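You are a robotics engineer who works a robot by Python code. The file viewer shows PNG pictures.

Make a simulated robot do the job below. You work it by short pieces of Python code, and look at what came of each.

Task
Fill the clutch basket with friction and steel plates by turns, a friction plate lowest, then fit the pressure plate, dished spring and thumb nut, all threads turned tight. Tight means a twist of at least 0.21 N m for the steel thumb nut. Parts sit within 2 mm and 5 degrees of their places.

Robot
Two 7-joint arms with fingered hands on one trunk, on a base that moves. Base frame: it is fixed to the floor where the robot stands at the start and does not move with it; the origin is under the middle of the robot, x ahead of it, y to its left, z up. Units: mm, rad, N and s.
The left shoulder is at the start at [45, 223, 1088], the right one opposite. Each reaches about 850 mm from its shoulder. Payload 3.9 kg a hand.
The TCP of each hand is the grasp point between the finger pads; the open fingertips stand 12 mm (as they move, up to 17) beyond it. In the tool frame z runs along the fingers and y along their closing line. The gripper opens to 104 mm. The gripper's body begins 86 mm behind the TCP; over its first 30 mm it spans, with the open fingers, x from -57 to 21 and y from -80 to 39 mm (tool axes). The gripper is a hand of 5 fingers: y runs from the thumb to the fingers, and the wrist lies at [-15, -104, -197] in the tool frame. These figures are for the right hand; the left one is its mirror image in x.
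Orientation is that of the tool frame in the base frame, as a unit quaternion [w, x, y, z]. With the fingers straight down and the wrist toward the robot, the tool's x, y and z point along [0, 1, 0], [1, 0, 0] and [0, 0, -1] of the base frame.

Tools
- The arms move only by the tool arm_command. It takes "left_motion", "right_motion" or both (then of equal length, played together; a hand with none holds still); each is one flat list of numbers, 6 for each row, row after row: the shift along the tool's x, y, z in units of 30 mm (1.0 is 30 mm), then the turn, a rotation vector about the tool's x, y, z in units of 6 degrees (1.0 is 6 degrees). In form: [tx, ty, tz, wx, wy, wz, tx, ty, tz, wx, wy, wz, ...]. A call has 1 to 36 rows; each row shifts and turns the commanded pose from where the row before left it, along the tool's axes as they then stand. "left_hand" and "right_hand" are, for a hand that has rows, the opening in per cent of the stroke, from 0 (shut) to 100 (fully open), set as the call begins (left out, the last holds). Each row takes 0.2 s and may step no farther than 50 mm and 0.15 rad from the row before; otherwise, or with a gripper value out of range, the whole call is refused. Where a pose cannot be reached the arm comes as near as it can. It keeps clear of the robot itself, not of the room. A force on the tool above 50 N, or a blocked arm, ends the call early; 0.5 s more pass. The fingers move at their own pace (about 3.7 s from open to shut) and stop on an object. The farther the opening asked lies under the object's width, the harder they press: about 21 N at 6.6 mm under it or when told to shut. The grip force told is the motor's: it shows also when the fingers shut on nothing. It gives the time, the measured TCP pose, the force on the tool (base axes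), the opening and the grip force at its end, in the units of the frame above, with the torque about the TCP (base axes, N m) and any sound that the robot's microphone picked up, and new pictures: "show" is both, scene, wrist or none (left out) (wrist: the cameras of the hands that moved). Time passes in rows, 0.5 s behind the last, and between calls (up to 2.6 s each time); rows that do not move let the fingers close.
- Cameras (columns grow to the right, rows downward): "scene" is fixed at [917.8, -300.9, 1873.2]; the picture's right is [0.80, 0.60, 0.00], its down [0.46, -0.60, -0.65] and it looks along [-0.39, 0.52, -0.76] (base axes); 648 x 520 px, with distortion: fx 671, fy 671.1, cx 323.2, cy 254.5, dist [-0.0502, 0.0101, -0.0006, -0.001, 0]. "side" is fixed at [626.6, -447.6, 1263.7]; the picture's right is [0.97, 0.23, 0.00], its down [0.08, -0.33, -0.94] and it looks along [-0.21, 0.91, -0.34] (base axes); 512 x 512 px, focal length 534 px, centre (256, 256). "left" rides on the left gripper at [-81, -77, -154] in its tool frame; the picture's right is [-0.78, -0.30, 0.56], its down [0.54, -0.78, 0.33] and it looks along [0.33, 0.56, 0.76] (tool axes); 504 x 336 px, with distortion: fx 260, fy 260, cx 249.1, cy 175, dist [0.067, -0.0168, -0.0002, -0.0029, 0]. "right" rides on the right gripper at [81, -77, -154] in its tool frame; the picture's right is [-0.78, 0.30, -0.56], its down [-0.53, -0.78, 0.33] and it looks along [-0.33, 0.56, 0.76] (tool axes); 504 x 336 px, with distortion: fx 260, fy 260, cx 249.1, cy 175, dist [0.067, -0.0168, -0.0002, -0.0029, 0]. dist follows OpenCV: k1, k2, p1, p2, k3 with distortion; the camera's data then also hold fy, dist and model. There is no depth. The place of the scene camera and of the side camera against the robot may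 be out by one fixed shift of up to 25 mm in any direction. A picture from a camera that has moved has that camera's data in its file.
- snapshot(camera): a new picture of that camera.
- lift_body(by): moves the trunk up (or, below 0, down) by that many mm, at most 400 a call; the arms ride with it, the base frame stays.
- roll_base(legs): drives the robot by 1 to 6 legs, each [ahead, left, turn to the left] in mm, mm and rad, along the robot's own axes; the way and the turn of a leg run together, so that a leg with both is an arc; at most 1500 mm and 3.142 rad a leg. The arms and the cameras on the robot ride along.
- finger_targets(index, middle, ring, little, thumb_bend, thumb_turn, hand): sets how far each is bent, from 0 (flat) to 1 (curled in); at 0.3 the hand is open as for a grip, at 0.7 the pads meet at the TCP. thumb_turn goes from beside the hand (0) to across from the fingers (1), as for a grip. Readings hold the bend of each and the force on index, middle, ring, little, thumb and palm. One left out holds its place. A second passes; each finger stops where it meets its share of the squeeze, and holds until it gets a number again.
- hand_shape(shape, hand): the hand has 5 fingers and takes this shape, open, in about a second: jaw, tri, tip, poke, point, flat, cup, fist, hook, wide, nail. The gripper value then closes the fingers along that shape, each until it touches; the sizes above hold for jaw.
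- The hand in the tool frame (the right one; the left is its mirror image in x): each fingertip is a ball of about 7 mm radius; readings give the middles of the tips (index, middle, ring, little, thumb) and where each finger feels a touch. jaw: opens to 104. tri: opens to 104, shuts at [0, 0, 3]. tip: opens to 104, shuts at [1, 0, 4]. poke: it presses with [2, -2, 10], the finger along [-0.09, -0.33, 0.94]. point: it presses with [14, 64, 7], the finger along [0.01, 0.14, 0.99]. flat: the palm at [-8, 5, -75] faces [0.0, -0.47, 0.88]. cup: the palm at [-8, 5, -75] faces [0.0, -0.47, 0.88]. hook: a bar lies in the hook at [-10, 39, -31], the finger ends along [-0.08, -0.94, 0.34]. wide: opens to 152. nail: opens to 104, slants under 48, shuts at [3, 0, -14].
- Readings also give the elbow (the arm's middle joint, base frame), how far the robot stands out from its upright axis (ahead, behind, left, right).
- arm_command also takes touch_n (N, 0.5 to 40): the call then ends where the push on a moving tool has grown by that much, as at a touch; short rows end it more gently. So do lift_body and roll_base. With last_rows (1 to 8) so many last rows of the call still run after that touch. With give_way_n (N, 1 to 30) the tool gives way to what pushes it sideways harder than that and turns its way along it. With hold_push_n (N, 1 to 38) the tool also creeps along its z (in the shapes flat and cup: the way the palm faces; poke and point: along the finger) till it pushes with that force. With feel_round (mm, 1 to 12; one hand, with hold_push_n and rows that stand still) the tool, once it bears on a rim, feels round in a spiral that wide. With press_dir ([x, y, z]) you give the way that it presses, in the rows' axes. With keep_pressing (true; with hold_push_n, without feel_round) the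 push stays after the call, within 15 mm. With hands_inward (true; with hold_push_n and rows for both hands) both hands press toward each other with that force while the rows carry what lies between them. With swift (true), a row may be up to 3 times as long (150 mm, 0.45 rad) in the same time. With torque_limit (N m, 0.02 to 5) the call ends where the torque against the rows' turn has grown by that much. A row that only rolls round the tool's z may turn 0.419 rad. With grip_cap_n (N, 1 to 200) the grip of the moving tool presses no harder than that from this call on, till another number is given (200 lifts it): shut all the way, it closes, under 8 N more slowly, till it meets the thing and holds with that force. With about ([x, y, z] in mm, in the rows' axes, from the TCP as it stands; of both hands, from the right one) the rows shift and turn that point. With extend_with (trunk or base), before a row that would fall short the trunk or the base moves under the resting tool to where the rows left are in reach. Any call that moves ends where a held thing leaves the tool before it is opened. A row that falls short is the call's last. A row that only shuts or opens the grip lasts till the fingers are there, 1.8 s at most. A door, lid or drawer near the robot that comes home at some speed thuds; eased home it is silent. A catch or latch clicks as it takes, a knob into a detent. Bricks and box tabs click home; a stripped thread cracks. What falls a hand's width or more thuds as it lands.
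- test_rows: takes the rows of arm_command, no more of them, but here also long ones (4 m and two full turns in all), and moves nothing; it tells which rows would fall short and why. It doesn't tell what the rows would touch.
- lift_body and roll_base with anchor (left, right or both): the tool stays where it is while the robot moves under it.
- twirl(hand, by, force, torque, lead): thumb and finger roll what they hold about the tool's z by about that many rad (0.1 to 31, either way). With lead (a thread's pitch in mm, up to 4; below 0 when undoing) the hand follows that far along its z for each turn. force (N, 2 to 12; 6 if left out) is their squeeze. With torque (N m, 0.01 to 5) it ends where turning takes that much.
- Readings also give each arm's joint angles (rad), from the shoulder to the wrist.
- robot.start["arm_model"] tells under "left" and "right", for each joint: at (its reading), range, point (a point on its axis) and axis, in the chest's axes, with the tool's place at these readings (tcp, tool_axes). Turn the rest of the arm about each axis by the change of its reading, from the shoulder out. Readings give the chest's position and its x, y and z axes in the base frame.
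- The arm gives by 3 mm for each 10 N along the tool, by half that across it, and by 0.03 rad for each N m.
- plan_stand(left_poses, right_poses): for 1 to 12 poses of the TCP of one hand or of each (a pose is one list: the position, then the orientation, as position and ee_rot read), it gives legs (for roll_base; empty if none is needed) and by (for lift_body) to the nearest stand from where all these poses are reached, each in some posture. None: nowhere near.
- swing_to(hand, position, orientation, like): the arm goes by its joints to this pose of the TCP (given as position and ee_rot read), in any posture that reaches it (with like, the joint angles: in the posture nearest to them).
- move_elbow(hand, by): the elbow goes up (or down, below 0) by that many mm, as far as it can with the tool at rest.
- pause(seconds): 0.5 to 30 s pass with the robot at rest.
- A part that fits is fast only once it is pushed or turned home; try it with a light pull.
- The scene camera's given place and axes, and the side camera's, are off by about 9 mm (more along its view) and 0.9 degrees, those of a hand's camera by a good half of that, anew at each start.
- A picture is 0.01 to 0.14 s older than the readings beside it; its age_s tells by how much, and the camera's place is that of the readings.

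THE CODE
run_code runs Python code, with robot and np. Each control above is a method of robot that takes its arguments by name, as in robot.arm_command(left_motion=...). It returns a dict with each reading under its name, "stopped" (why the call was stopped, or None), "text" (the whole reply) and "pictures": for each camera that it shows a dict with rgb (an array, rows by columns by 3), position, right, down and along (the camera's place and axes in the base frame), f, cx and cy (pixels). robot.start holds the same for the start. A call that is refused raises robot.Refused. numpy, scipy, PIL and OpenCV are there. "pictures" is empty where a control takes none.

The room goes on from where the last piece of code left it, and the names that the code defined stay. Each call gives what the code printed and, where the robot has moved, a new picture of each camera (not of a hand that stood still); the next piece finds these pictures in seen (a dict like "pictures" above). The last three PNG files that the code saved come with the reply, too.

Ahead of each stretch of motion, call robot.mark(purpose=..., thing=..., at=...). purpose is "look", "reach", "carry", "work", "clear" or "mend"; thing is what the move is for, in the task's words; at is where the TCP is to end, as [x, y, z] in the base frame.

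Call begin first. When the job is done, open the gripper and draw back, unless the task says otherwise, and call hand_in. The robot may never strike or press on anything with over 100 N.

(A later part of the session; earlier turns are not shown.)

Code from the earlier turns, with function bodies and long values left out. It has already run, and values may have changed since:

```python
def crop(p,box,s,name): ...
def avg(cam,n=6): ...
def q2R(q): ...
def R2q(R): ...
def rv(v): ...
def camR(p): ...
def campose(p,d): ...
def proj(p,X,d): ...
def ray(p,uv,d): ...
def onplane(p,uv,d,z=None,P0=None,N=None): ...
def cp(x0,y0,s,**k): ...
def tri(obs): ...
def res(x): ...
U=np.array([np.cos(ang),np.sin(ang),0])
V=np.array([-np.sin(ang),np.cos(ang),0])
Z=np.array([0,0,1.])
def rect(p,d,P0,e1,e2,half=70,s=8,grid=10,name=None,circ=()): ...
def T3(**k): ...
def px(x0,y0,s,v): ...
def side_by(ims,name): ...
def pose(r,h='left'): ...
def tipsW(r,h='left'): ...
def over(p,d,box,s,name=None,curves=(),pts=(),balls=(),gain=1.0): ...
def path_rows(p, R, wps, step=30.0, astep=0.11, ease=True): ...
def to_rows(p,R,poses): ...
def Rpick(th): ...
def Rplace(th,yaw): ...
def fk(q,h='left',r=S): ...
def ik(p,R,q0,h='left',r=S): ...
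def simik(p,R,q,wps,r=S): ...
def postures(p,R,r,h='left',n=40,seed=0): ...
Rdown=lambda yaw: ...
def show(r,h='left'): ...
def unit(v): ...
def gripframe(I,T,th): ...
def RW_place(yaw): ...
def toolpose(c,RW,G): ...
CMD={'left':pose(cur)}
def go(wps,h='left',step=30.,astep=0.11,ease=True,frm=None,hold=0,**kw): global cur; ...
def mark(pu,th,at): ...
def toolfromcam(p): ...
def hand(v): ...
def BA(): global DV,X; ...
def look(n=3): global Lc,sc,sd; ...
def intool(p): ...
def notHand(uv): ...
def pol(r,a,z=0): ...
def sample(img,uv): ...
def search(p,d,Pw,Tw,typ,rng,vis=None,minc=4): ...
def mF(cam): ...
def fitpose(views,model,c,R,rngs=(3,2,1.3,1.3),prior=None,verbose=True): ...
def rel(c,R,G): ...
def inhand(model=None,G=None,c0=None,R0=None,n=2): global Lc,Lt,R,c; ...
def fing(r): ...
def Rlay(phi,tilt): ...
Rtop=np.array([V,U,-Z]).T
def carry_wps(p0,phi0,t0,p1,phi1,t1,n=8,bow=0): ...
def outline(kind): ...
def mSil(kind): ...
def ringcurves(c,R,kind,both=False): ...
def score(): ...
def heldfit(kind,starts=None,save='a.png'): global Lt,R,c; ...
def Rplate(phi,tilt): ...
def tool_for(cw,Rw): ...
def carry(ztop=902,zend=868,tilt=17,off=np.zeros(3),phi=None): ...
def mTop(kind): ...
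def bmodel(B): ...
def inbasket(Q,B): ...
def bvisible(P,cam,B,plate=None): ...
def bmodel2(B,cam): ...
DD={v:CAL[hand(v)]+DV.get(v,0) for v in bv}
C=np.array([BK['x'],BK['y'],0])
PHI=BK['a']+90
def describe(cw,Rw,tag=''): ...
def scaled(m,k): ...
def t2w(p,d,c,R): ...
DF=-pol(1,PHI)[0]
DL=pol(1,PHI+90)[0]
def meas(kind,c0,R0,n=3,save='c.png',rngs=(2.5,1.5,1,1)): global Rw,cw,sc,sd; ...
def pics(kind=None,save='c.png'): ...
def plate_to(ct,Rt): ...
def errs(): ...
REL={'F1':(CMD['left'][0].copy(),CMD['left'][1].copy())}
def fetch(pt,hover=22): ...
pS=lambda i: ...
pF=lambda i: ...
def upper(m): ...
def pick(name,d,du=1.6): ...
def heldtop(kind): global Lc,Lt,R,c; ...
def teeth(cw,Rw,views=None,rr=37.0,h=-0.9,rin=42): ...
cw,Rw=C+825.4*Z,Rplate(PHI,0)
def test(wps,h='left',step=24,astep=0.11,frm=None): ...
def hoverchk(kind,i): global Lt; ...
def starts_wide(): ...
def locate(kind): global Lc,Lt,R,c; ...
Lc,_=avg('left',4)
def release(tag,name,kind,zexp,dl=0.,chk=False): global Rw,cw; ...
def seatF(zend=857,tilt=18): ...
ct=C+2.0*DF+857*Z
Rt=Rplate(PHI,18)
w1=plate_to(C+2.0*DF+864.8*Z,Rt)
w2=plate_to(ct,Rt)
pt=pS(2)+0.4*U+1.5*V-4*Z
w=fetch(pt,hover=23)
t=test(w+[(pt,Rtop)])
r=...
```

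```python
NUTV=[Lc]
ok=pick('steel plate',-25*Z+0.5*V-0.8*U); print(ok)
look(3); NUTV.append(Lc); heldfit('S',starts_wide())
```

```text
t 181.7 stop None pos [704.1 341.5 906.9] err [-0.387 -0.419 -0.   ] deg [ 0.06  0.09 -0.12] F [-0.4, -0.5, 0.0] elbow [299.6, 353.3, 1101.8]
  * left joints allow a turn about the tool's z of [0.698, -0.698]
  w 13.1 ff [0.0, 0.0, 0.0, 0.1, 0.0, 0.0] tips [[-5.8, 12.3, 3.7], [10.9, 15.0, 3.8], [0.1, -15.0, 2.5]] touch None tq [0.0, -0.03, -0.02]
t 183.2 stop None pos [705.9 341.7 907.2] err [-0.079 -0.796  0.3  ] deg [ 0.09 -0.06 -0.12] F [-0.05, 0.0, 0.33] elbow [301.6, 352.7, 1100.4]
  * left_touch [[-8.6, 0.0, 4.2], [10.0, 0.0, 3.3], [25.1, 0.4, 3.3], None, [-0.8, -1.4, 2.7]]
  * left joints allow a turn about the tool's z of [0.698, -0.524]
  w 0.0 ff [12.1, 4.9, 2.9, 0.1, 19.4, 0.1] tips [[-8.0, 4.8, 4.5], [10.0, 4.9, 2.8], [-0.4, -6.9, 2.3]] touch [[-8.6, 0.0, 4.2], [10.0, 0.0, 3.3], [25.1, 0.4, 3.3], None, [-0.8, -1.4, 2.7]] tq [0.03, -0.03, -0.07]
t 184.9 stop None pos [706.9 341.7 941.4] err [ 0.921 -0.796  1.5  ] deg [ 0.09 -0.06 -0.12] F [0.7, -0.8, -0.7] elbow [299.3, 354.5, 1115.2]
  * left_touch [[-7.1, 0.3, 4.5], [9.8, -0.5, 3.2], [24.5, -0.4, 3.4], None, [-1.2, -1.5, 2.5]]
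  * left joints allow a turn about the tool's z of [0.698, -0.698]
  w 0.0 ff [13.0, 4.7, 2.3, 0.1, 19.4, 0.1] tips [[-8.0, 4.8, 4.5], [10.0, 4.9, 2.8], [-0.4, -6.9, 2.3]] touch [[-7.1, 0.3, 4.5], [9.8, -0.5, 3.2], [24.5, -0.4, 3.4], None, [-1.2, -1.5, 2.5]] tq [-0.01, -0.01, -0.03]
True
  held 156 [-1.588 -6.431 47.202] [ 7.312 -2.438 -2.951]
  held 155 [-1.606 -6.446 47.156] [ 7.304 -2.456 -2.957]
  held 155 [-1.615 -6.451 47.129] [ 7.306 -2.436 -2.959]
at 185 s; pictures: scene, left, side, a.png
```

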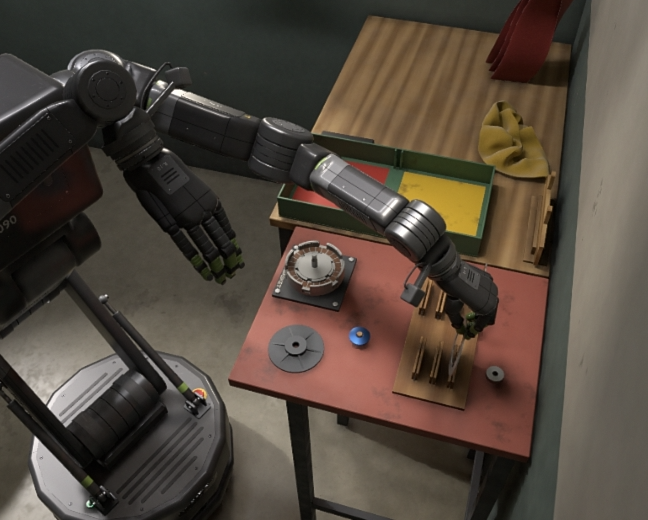

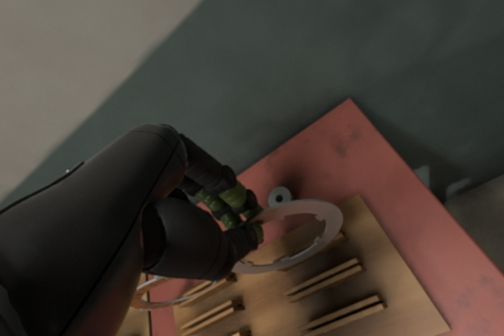

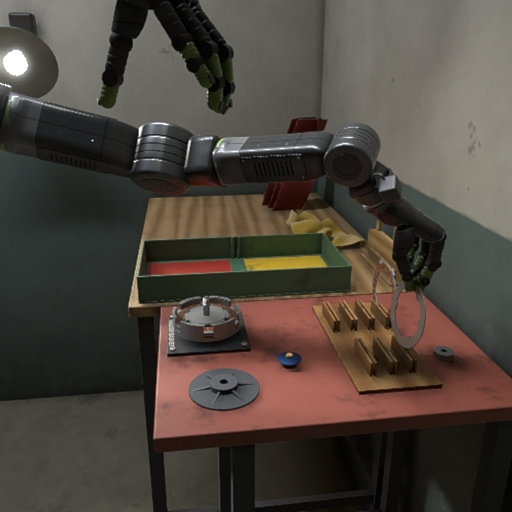

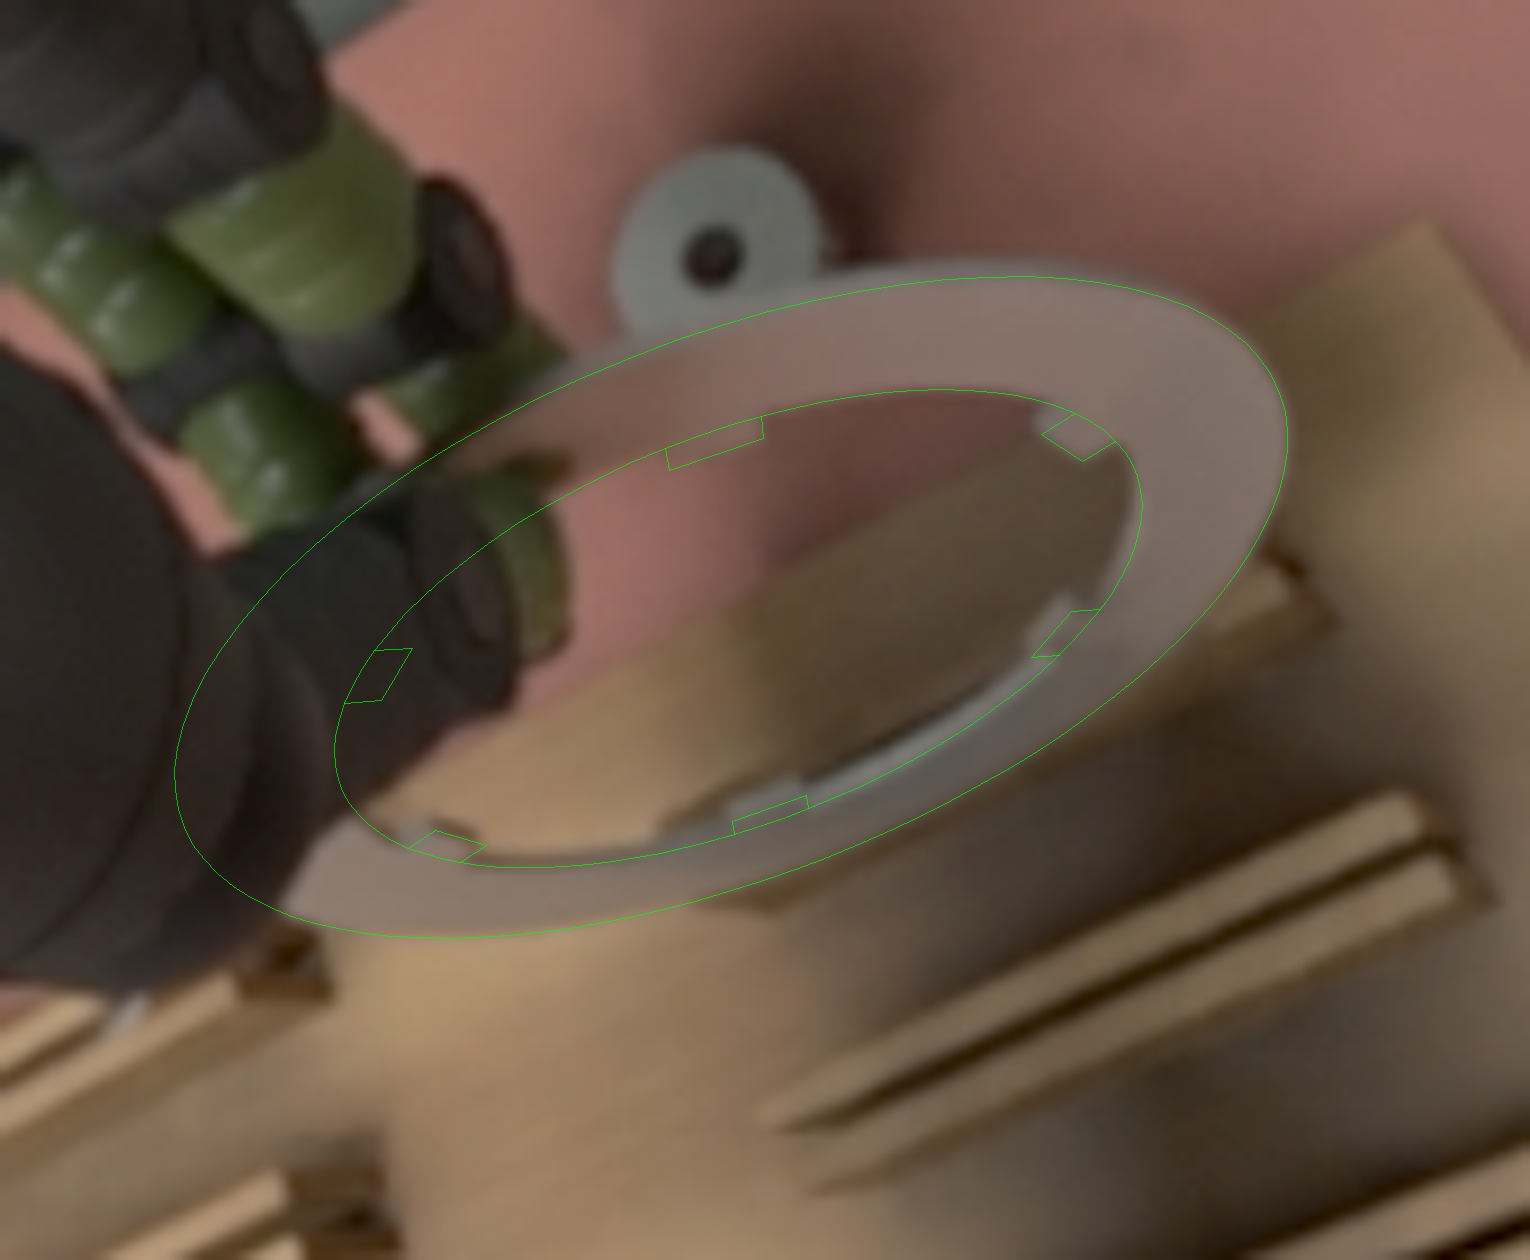

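```python
w=carry(ztop=908,zend=872,tilt=19,off=-0.5*DL+3.0*DF); mark('carry','steel plate',w[-1][0]-14*Z)
r=go(w,step=19,astep=0.09); fing(r); locate('S'); print(teeth(cw,Rw))
```

```text
t 189.7 stop None pos [371.3 404.7 886.8] err [-1.368 -1.224 -0.345] deg [ 0.32  0.02 -0.29] F [-0.2, -0.4, -0.9] elbow [78.1, 531.4, 1102.6]
  * left_touch [[-4.5, 1.1, 4.2], [11.3, -0.2, 3.2], [23.5, -1.1, 4.8], None, [0.2, -0.3, 3.1]]
  * left joints allow a turn about the tool's z of [2.443, -1.047]
  w 0.0 ff [12.1, 5.0, 4.0, 0.0, 17.2, 0.0] tips [[-6.3, 4.9, 4.0], [10.6, 4.6, 3.3], [-0.2, -6.0, 2.8]] touch [[-4.5, 1.1, 4.2], [11.3, -0.2, 3.2], [23.5, -1.1, 4.8], None, [0.2, -0.3, 3.1]] tq [0.03, -0.01, -0.01]
  held [np.int64(155), np.int64(108), np.int64(80)] [-4.323 -4.982 47.713] [ 5.427 -8.23  -3.16 ]
wrist far 2.82 lat -2.22 z 870.30 tilt 21.23 roll 0.59 yaw 5.34
  fixed 413 far 3.44 lat -2.87 z 868.41 tilt 21.31 roll 0.22 yaw 5.76
  teeth [[0.3, -0.0, 0.6, -0.5, -0.3, 0.6], [0.4, -0.7, -0.3, 0.3, nan, 0.0]] w 13.6
-0.025884025764366995
at 190 s; pictures: scene, left, side, c.png
```

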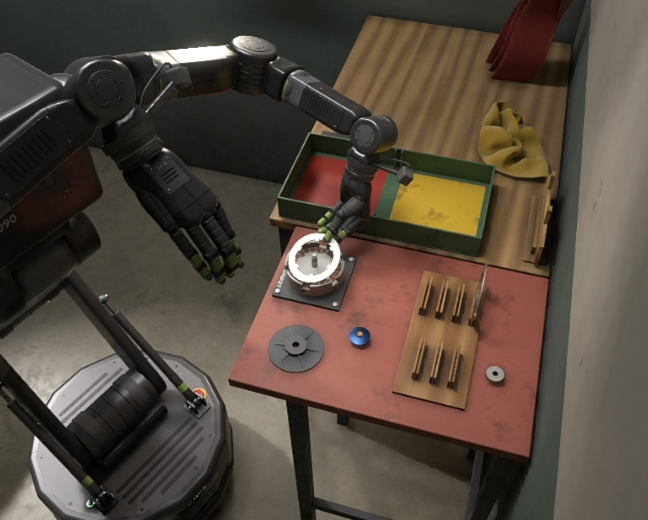

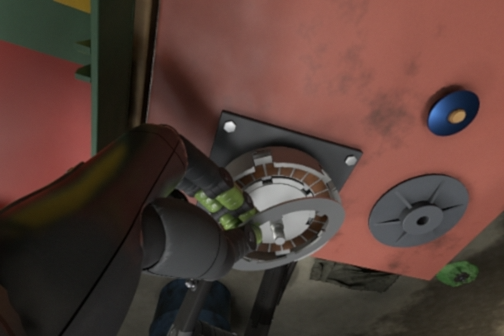

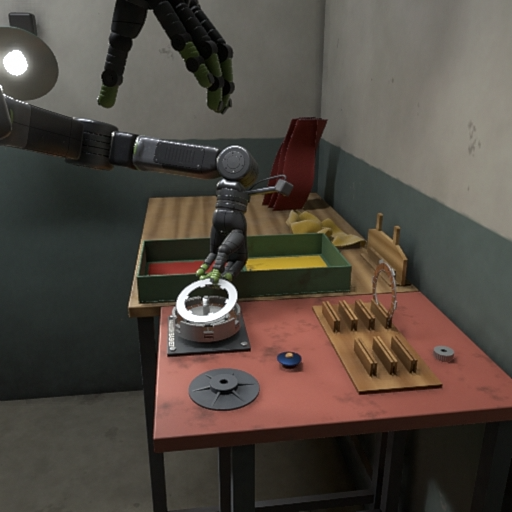

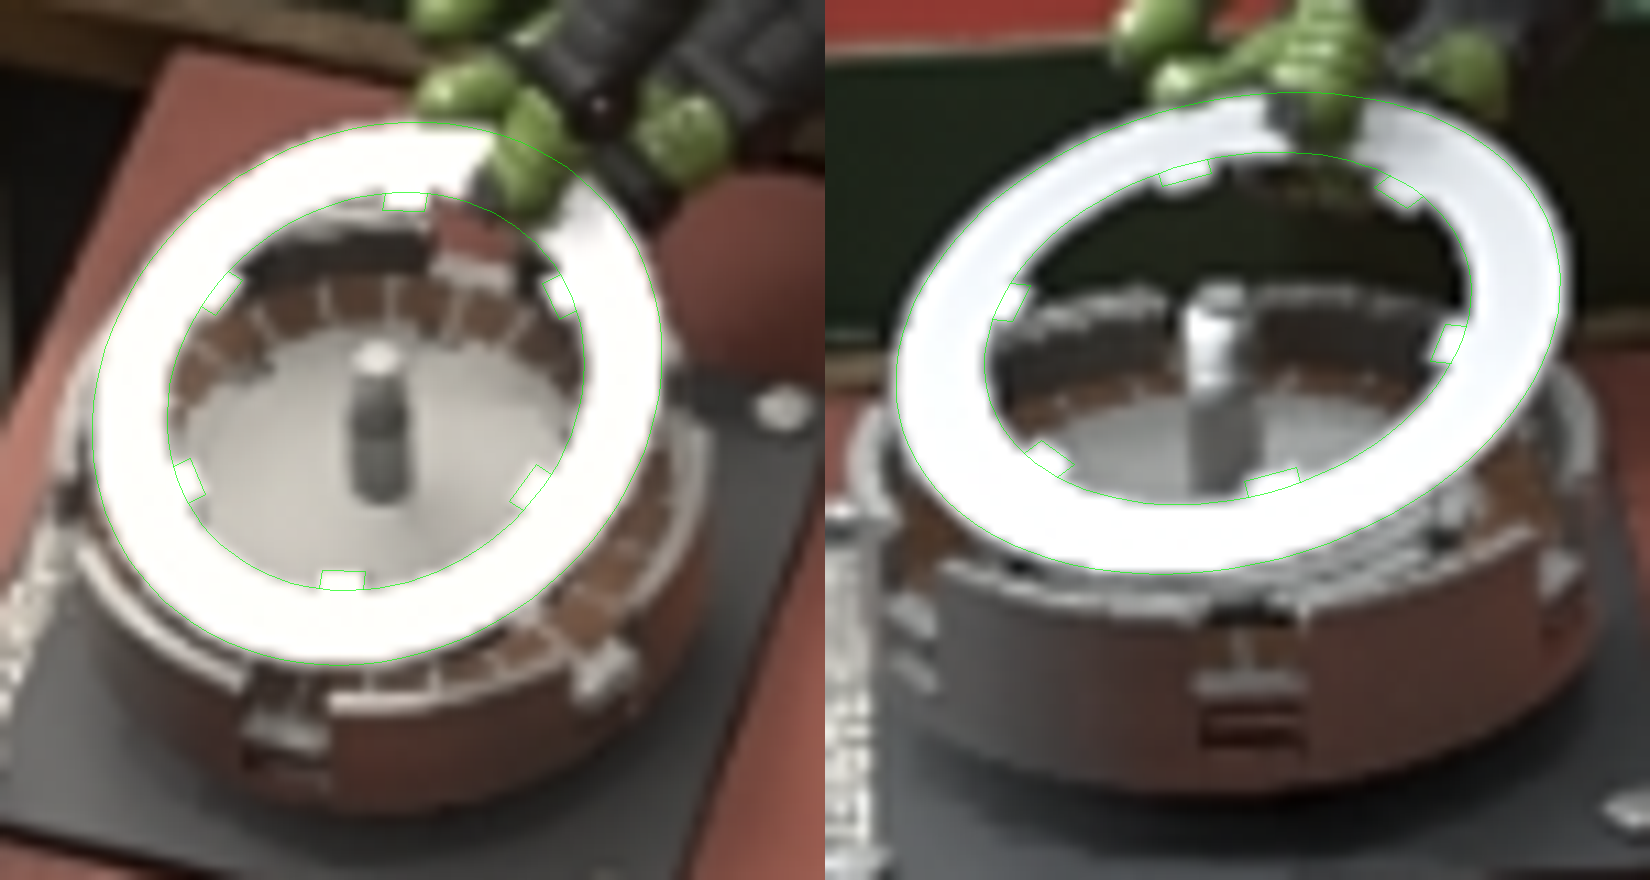

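```python
ct=C+3.4*DF+859*Z; Rt=Rplate(PHI,21.5); w1=plate_to(C+3.2*DF+866*Z,Rt); w2=plate_to(ct,Rt)
r=go([w1,w2],step=4,astep=0.03,touch_n=3); fing(r)
meas('S',ct,Rt); dy=teeth(cw,Rw); print(dy)
```

```text
t 191.8 stop None pos [374.5 404.4 878.8] err [-0.247 -1.104  0.937] deg [ 0.36 -0.22 -0.09] F [-0.2, 0.1, -0.2] elbow [98.5, 521.7, 1088.5]
  * left_touch [[-5.5, 0.7, 4.2], [11.2, -0.2, 3.4], [24.0, -0.2, 3.7], None, [1.3, -0.9, 3.5]]
  * left joints allow a turn about the tool's z of [2.269, -1.047]
  w 0.0 ff [12.2, 5.2, 3.7, 0.1, 17.2, 0.0] tips [[-6.3, 4.9, 4.0], [10.6, 4.6, 3.3], [-0.2, -6.0, 2.8]] touch [[-5.5, 0.7, 4.2], [11.2, -0.2, 3.4], [24.0, -0.2, 3.7], None, [1.3, -0.9, 3.5]] tq [0.01, -0.02, -0.01]
  fixed 396 far 2.42 lat -0.67 z 859.15 tilt 21.17 roll -0.13 yaw 0.64
  teeth [[0.2, 0.3, -0.3, -0.3, -0.3, 0.8], [-0.0, -0.8, 0.1, 0.4, -1.4, 0.1]] w 13.0
-0.28162011118890845
at 192 s; pictures: scene, left, side, c.png
```

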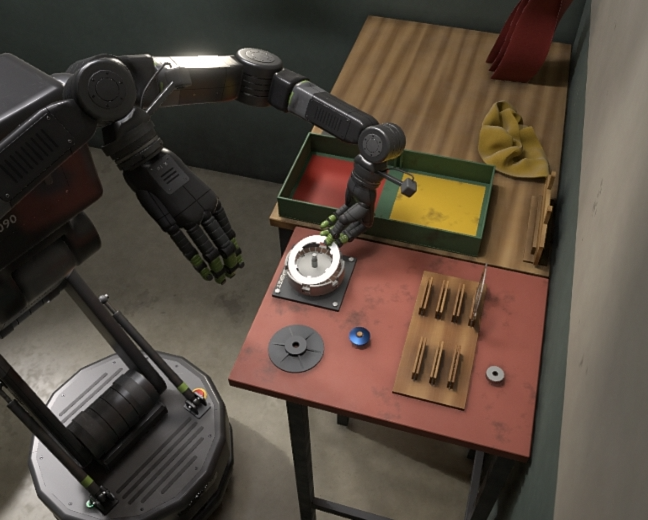

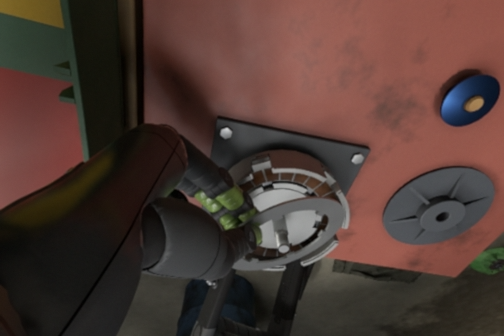

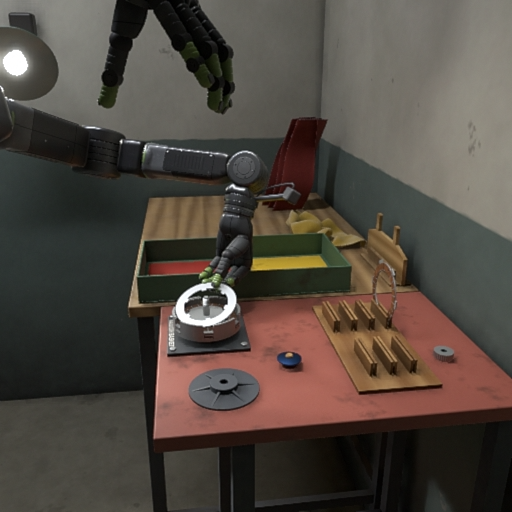

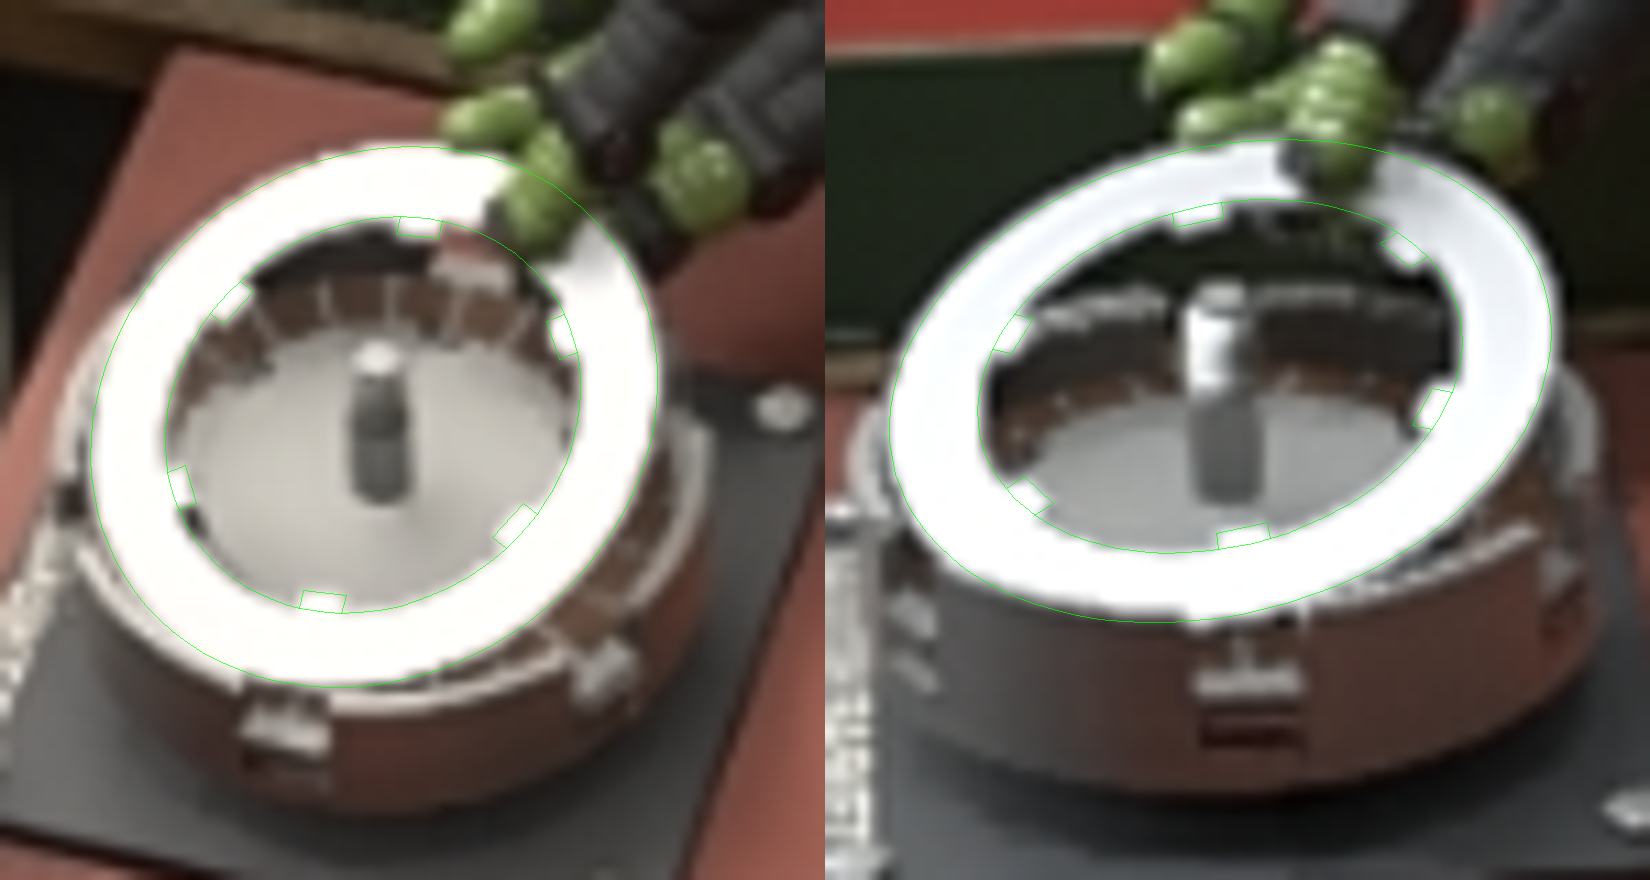

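```python
Rt=rv(Z*np.radians(0.25))@Rplate(PHI,21.2); ct=C+3.3*DF-0.1*DL+854.3*Z
w1=plate_to(ct+2.5*Z,Rt); w2=plate_to(ct,Rt)
r=go([w1,w2],step=2,astep=0.03,touch_n=3); fing(r)
meas('S',ct,Rt); dy=teeth(cw,Rw); print(dy)
Lc,_=avg('left',4); over(Lc,DD['L4'],(240,175,365,285),10,'a.png');
```

```text
t 193.0 stop None pos [375.1 403.5 874.9] err [ 0.735 -1.148  1.873] deg [ 0.25 -0.39 -0.09] F [-0.3, 0.4, -0.9] elbow [99.2, 516.6, 1089.4]
  * left_touch [[-5.2, 1.4, 4.6], [11.4, 0.0, 3.0], [24.5, 0.5, 3.6], None, [0.9, -1.3, 2.8]]
  * left joints allow a turn about the tool's z of [2.269, -1.047]
  w 0.0 ff [12.1, 5.5, 3.3, 0.0, 17.2, 0.0] tips [[-6.3, 4.9, 4.0], [10.6, 4.6, 3.3], [-0.2, -6.0, 2.8]] touch [[-5.2, 1.4, 4.6], [11.4, 0.0, 3.0], [24.5, 0.5, 3.6], None, [0.9, -1.3, 2.8]] tq [0.05, -0.01, 0.0]
  fixed 385 far 3.51 lat -0.12 z 854.56 tilt 21.51 roll 0.66 yaw 0.20
  teeth [[0.1, -0.7, 0.7, -1.0, 0.4, 1.2], [0.5, -1.1, 0.2, nan, -0.5, -0.3]] w 13.6
-0.291300918531708
at 193 s; pictures: scene, left, side, c.png, a.png
```

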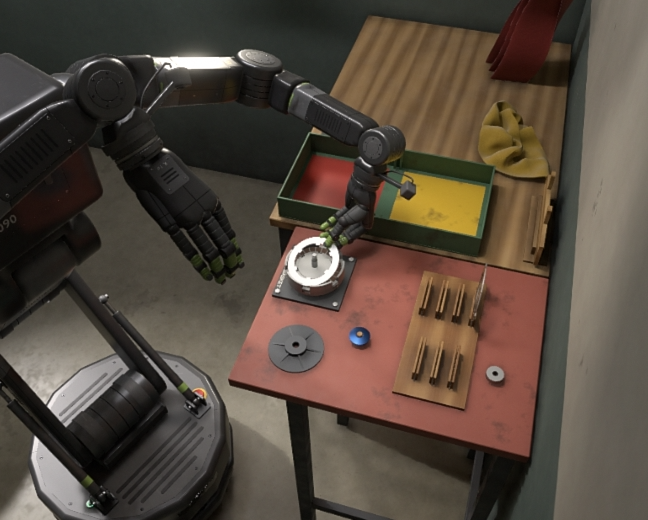

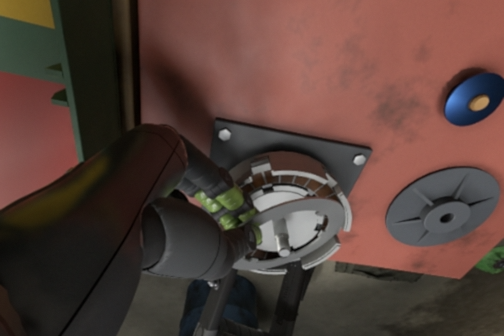

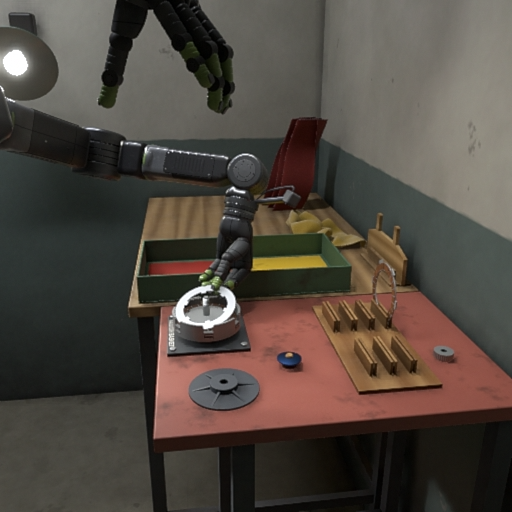

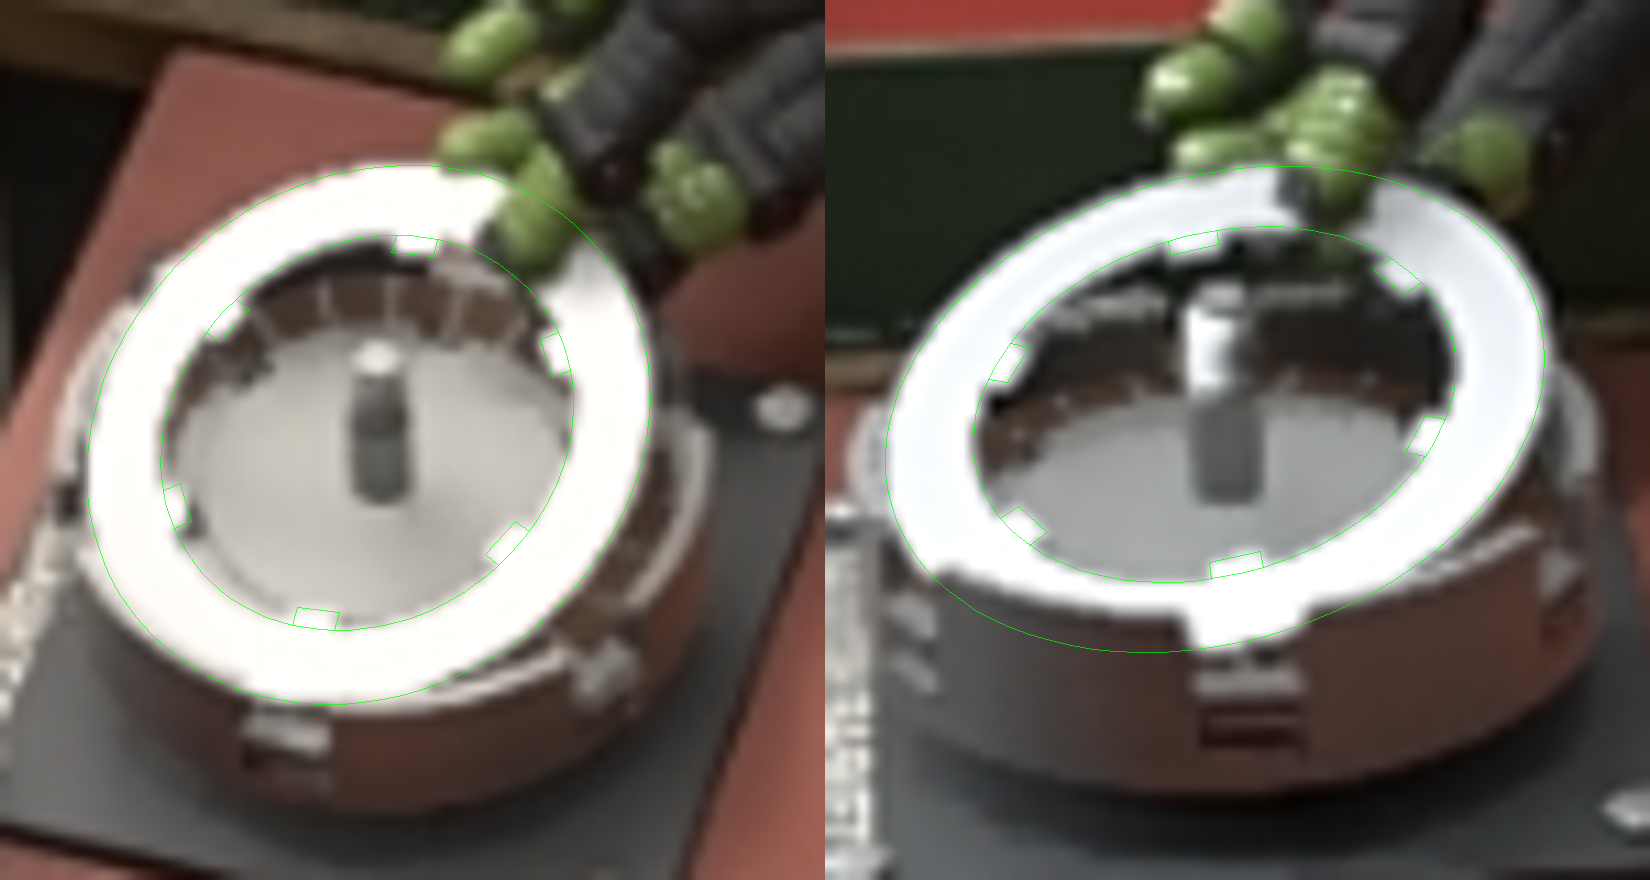

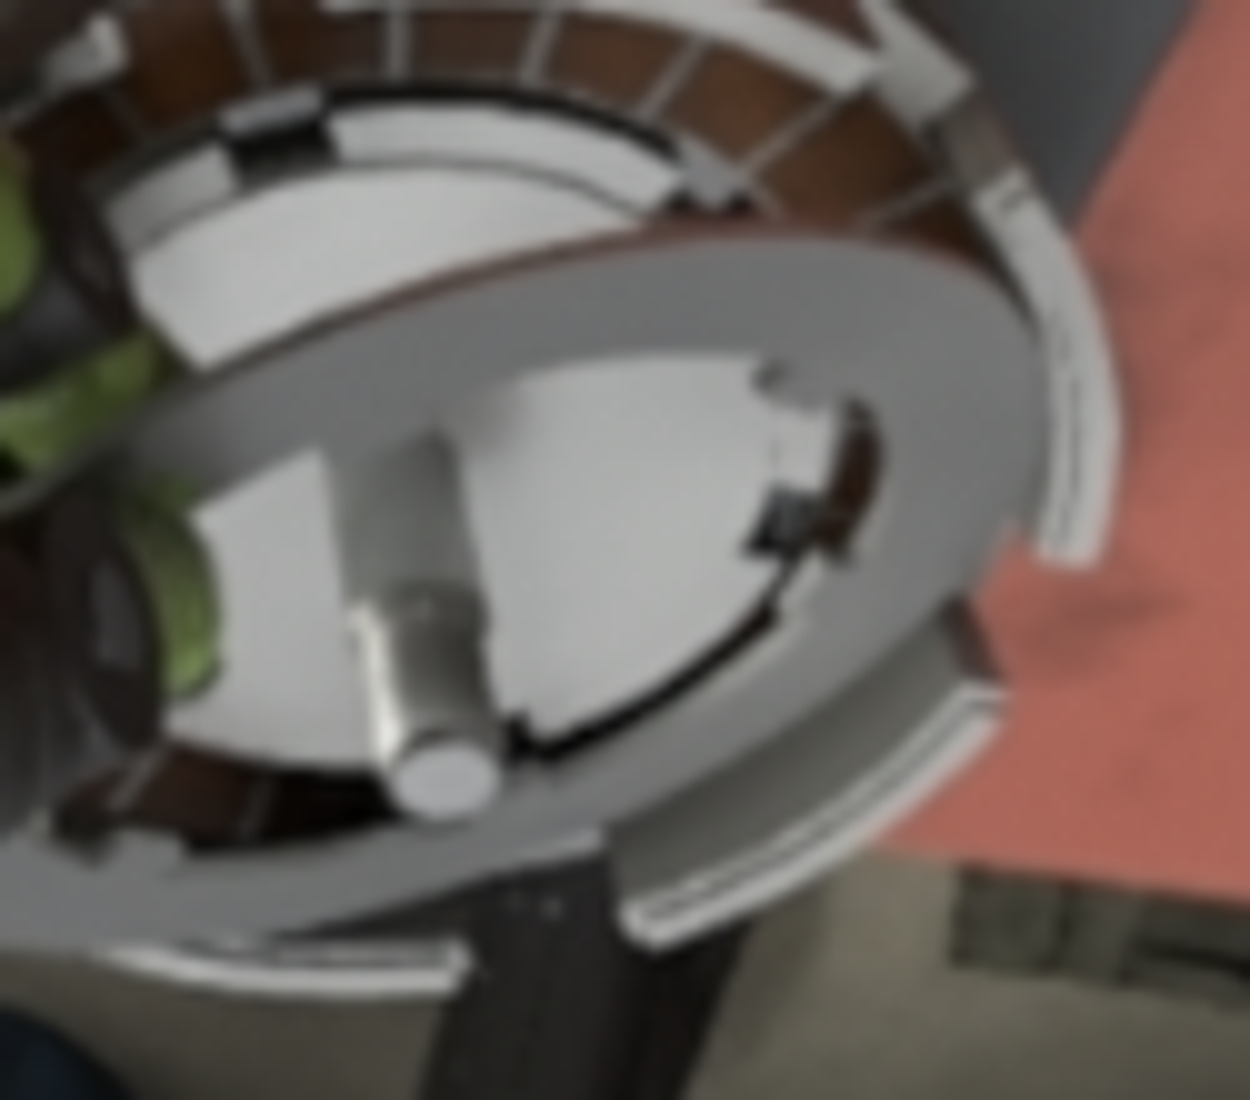

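```python
def release(tag,name,kind,zexp,dl=0.,chk=False,dz=(-4,-2)):
    global cw,Rw
    REL[tag]=CMD['left']; p_,R_=CMD['left']
    mark('clear',name,p_-22*DF+dz[1]*Z)
    r=robot.finger_targets(thumb_bend=0.6,hand='left'); fing(r)
    if chk:
        meas(kind,cw,Rw,save=None); f_,l_,y_=errs(); dl=float(np.clip(-(l_+np.radians(y_)*47),-2,2)); print('dl',dl)
    p_=p_+dl*DL
    r=go([(p_-5*DF+0.5*Z,R_),(p_-16*DF+dz[0]*Z,R_),(p_-22*DF+dz[1]*Z,R_)],step=5); fing(r)
    look(3); cw,Rw=C+zexp*Z,Rplate(PHI,0); pics(kind); over(Lc,DD['L4'],(225,165,380,310),8,'a.png')
release('S3','steel plate','S',834.8,chk=True)
```

```text
w 13.0 ff [0.2, 0.0, 0.1, 0.0, 0.0, 0.0] tips [[-6.3, 4.9, 4.0], [10.6, 4.6, 3.3], [1.3, -21.8, 3.6]] touch None tq [0.04, 0.0, -0.01]
  fixed 404 far 4.22 lat 0.27 z 855.13 tilt 22.74 roll 0.39 yaw 0.23
dl -0.4588129669050397
t 195.5 stop None pos [377.5 425.8 871.3] err [-0.722 -0.512  0.273] deg [ 0.25 -0.39 -0.09] F [-0.2, -0.3, -0.9] elbow [106.0, 513.1, 1087.7]
  * left joints allow a turn about the tool's z of [2.094, -0.873]
  w 11.8 ff [0.1, 0.0, 0.0, 0.1, 0.1, 0.1] tips [[-6.3, 4.9, 4.0], [10.6, 4.6, 3.3], [1.6, -20.5, 3.5]] touch None tq [0.01, -0.01, 0.02]
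at 196 s; pictures: scene, left, side, c.png, a.png
```

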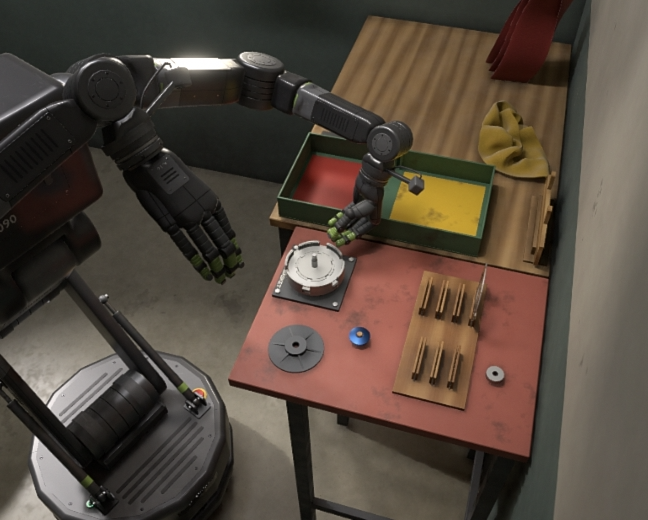

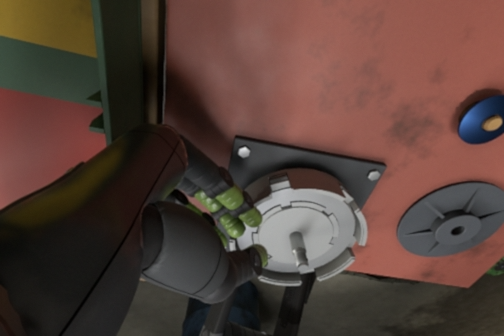

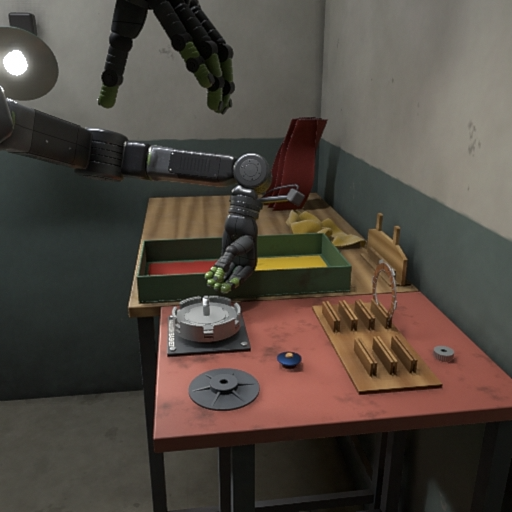

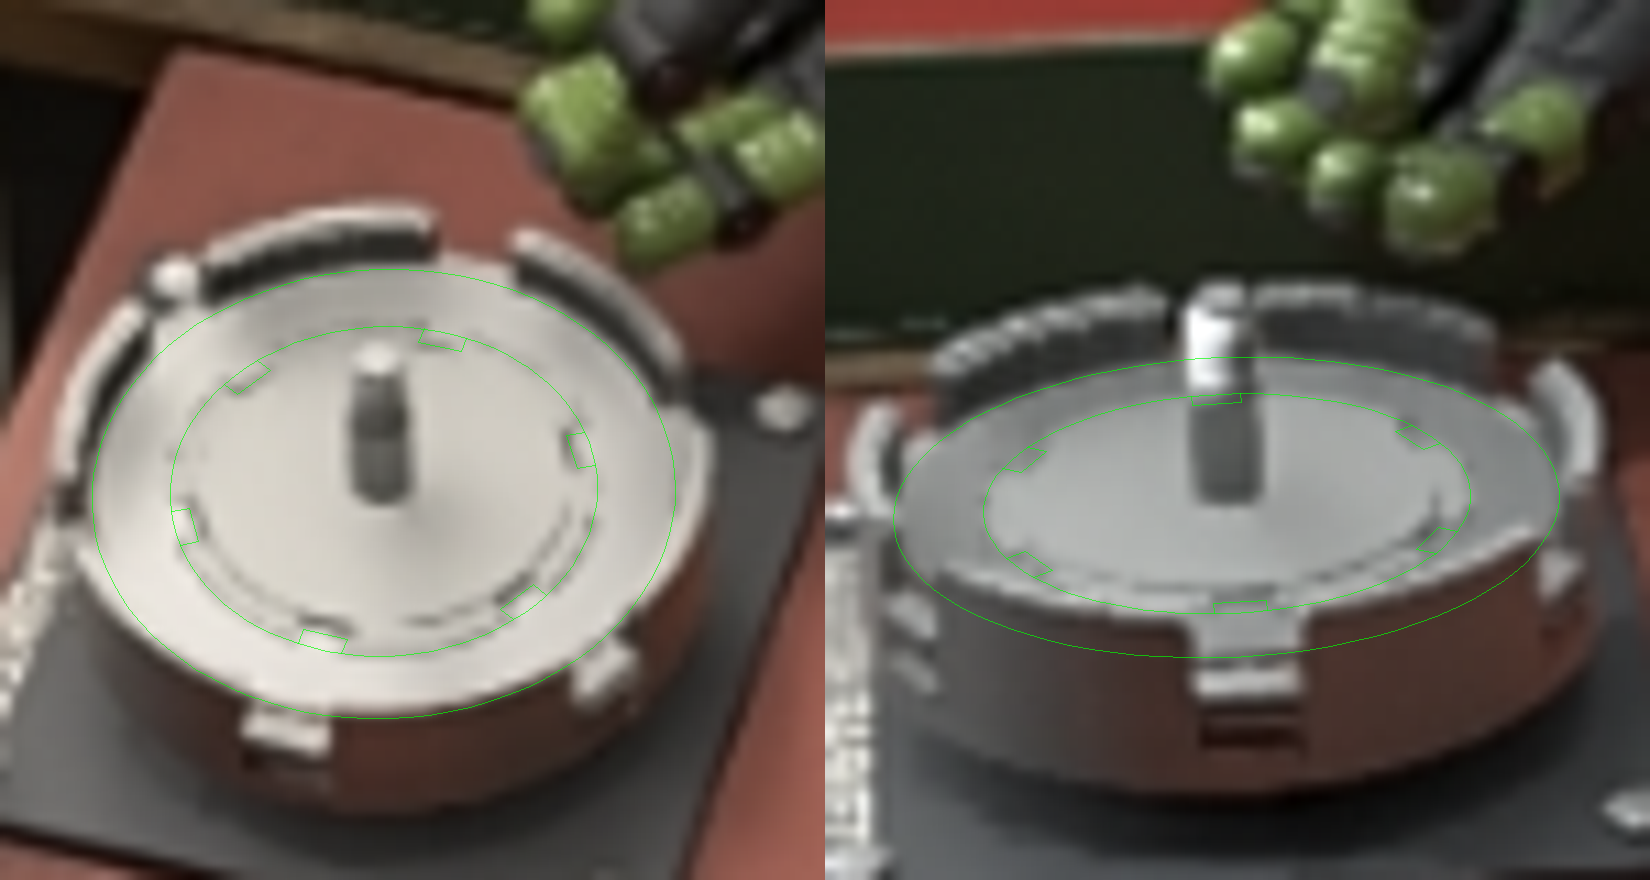

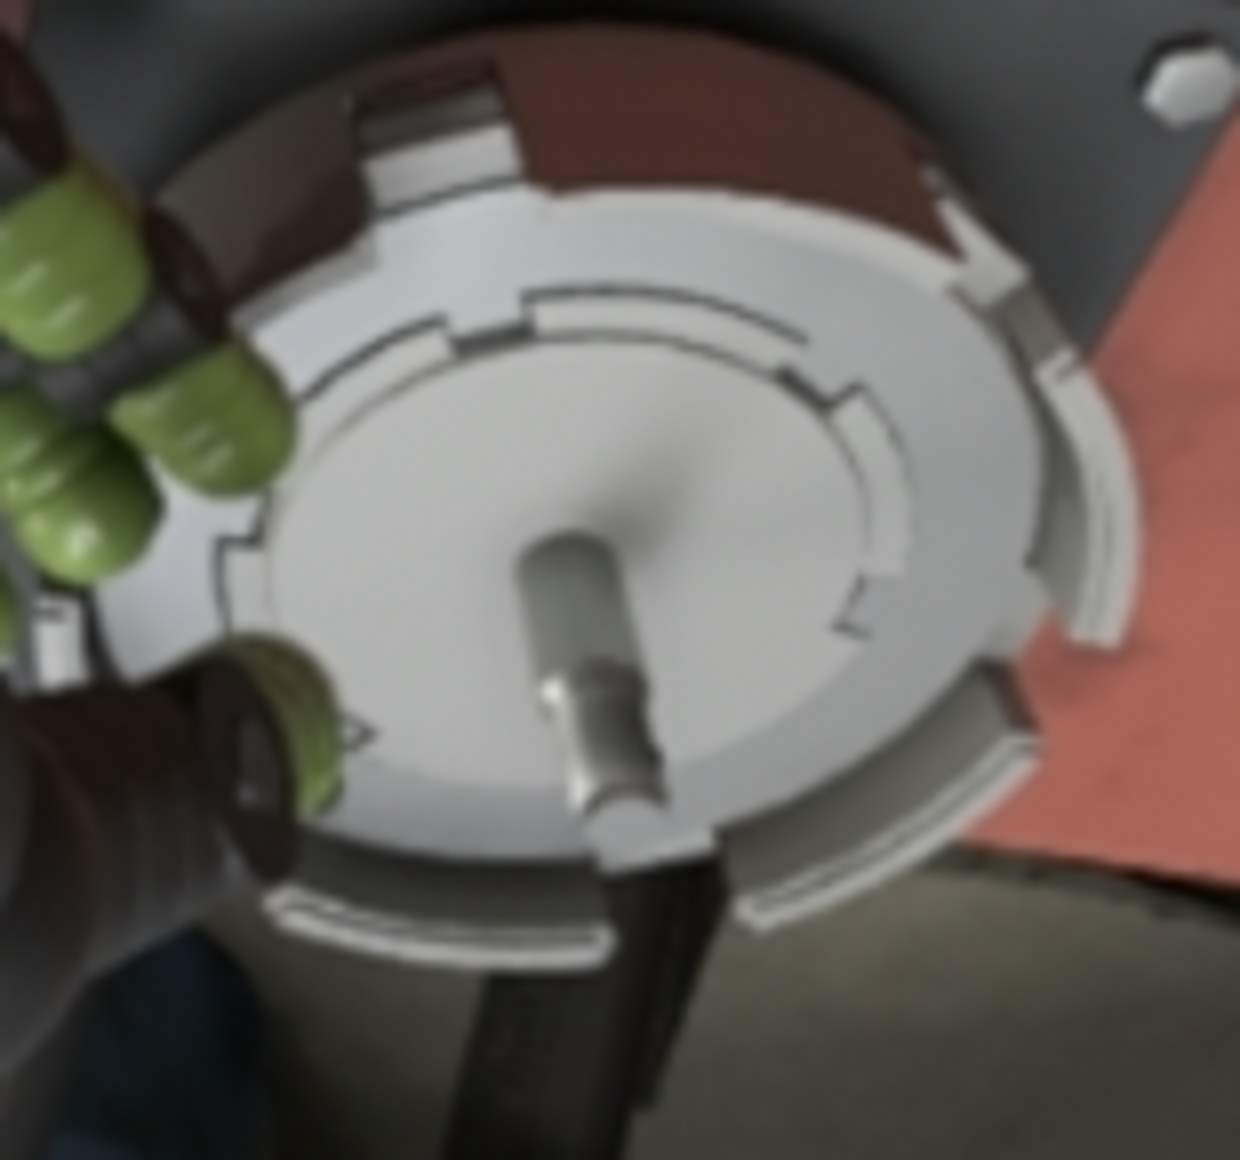

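```python
PPV=[Lc]
pt=pF(3)+0.0*U+1.0*V-2*Z
w=fetch(pt,hover=24); t=test(w+[(pt,Rtop)])
if 'every row' in t['text']:
    mark('reach','friction plate',pt)
    r=go(w,step=24,astep=0.11,left_hand=8.5); fing(r); hoverchk('F',3); NUTV.append(Lc)
```

```text
every row is in reach
left fingertips at the last pose, as now bent (base frame): [[674.0, 478.0, 910.0], [668.0, 493.0, 911.0], [660.0, 507.0, 913.0], [655.0, 521.0, 927.0], [647.0, 475.0, 911.0]]
t 199.4 stop None pos [667.6 481.6 938.8] err [-0.376 -0.701  2.3  ] deg [ 0.51 -0.07 -0.21] F [-0.6, -0.3, 0.1] elbow [264.0, 419.8, 1113.8]
  * left joints allow a turn about the tool's z of [0.524, -0.873]
  w 11.7 ff [0.1, 0.0, 0.0, 0.0, 0.0, 0.0] tips [[-6.1, 13.0, 4.3], [10.8, 13.4, 3.9], [0.8, -14.3, 2.7]] touch None tq [0.0, 0.03, -0.01]
pred [ 0.841  2.018 75.412]
  rack 115 [ 2.244  1.589 79.993] top [ 3.262  3.084 33.028] [ 1.814 -1.253  0.787]
  rack 115 [ 2.266  1.633 79.982] top [ 3.264  3.126 33.016] [ 1.811 -1.23   0.862]
  rack 113 [ 2.205  1.559 79.754] top [ 3.177  3.043 32.787] [ 1.801 -1.199  0.848]
tips UVZ [[809.4 202.2 934.5]
 [809.9 219.1 935. ]
 [809.9 235.  939.7]
 [812.7 251.  951.6]
 [782.1 209.2 936. ]]
at 199 s; pictures: scene, left, side, c.png
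```

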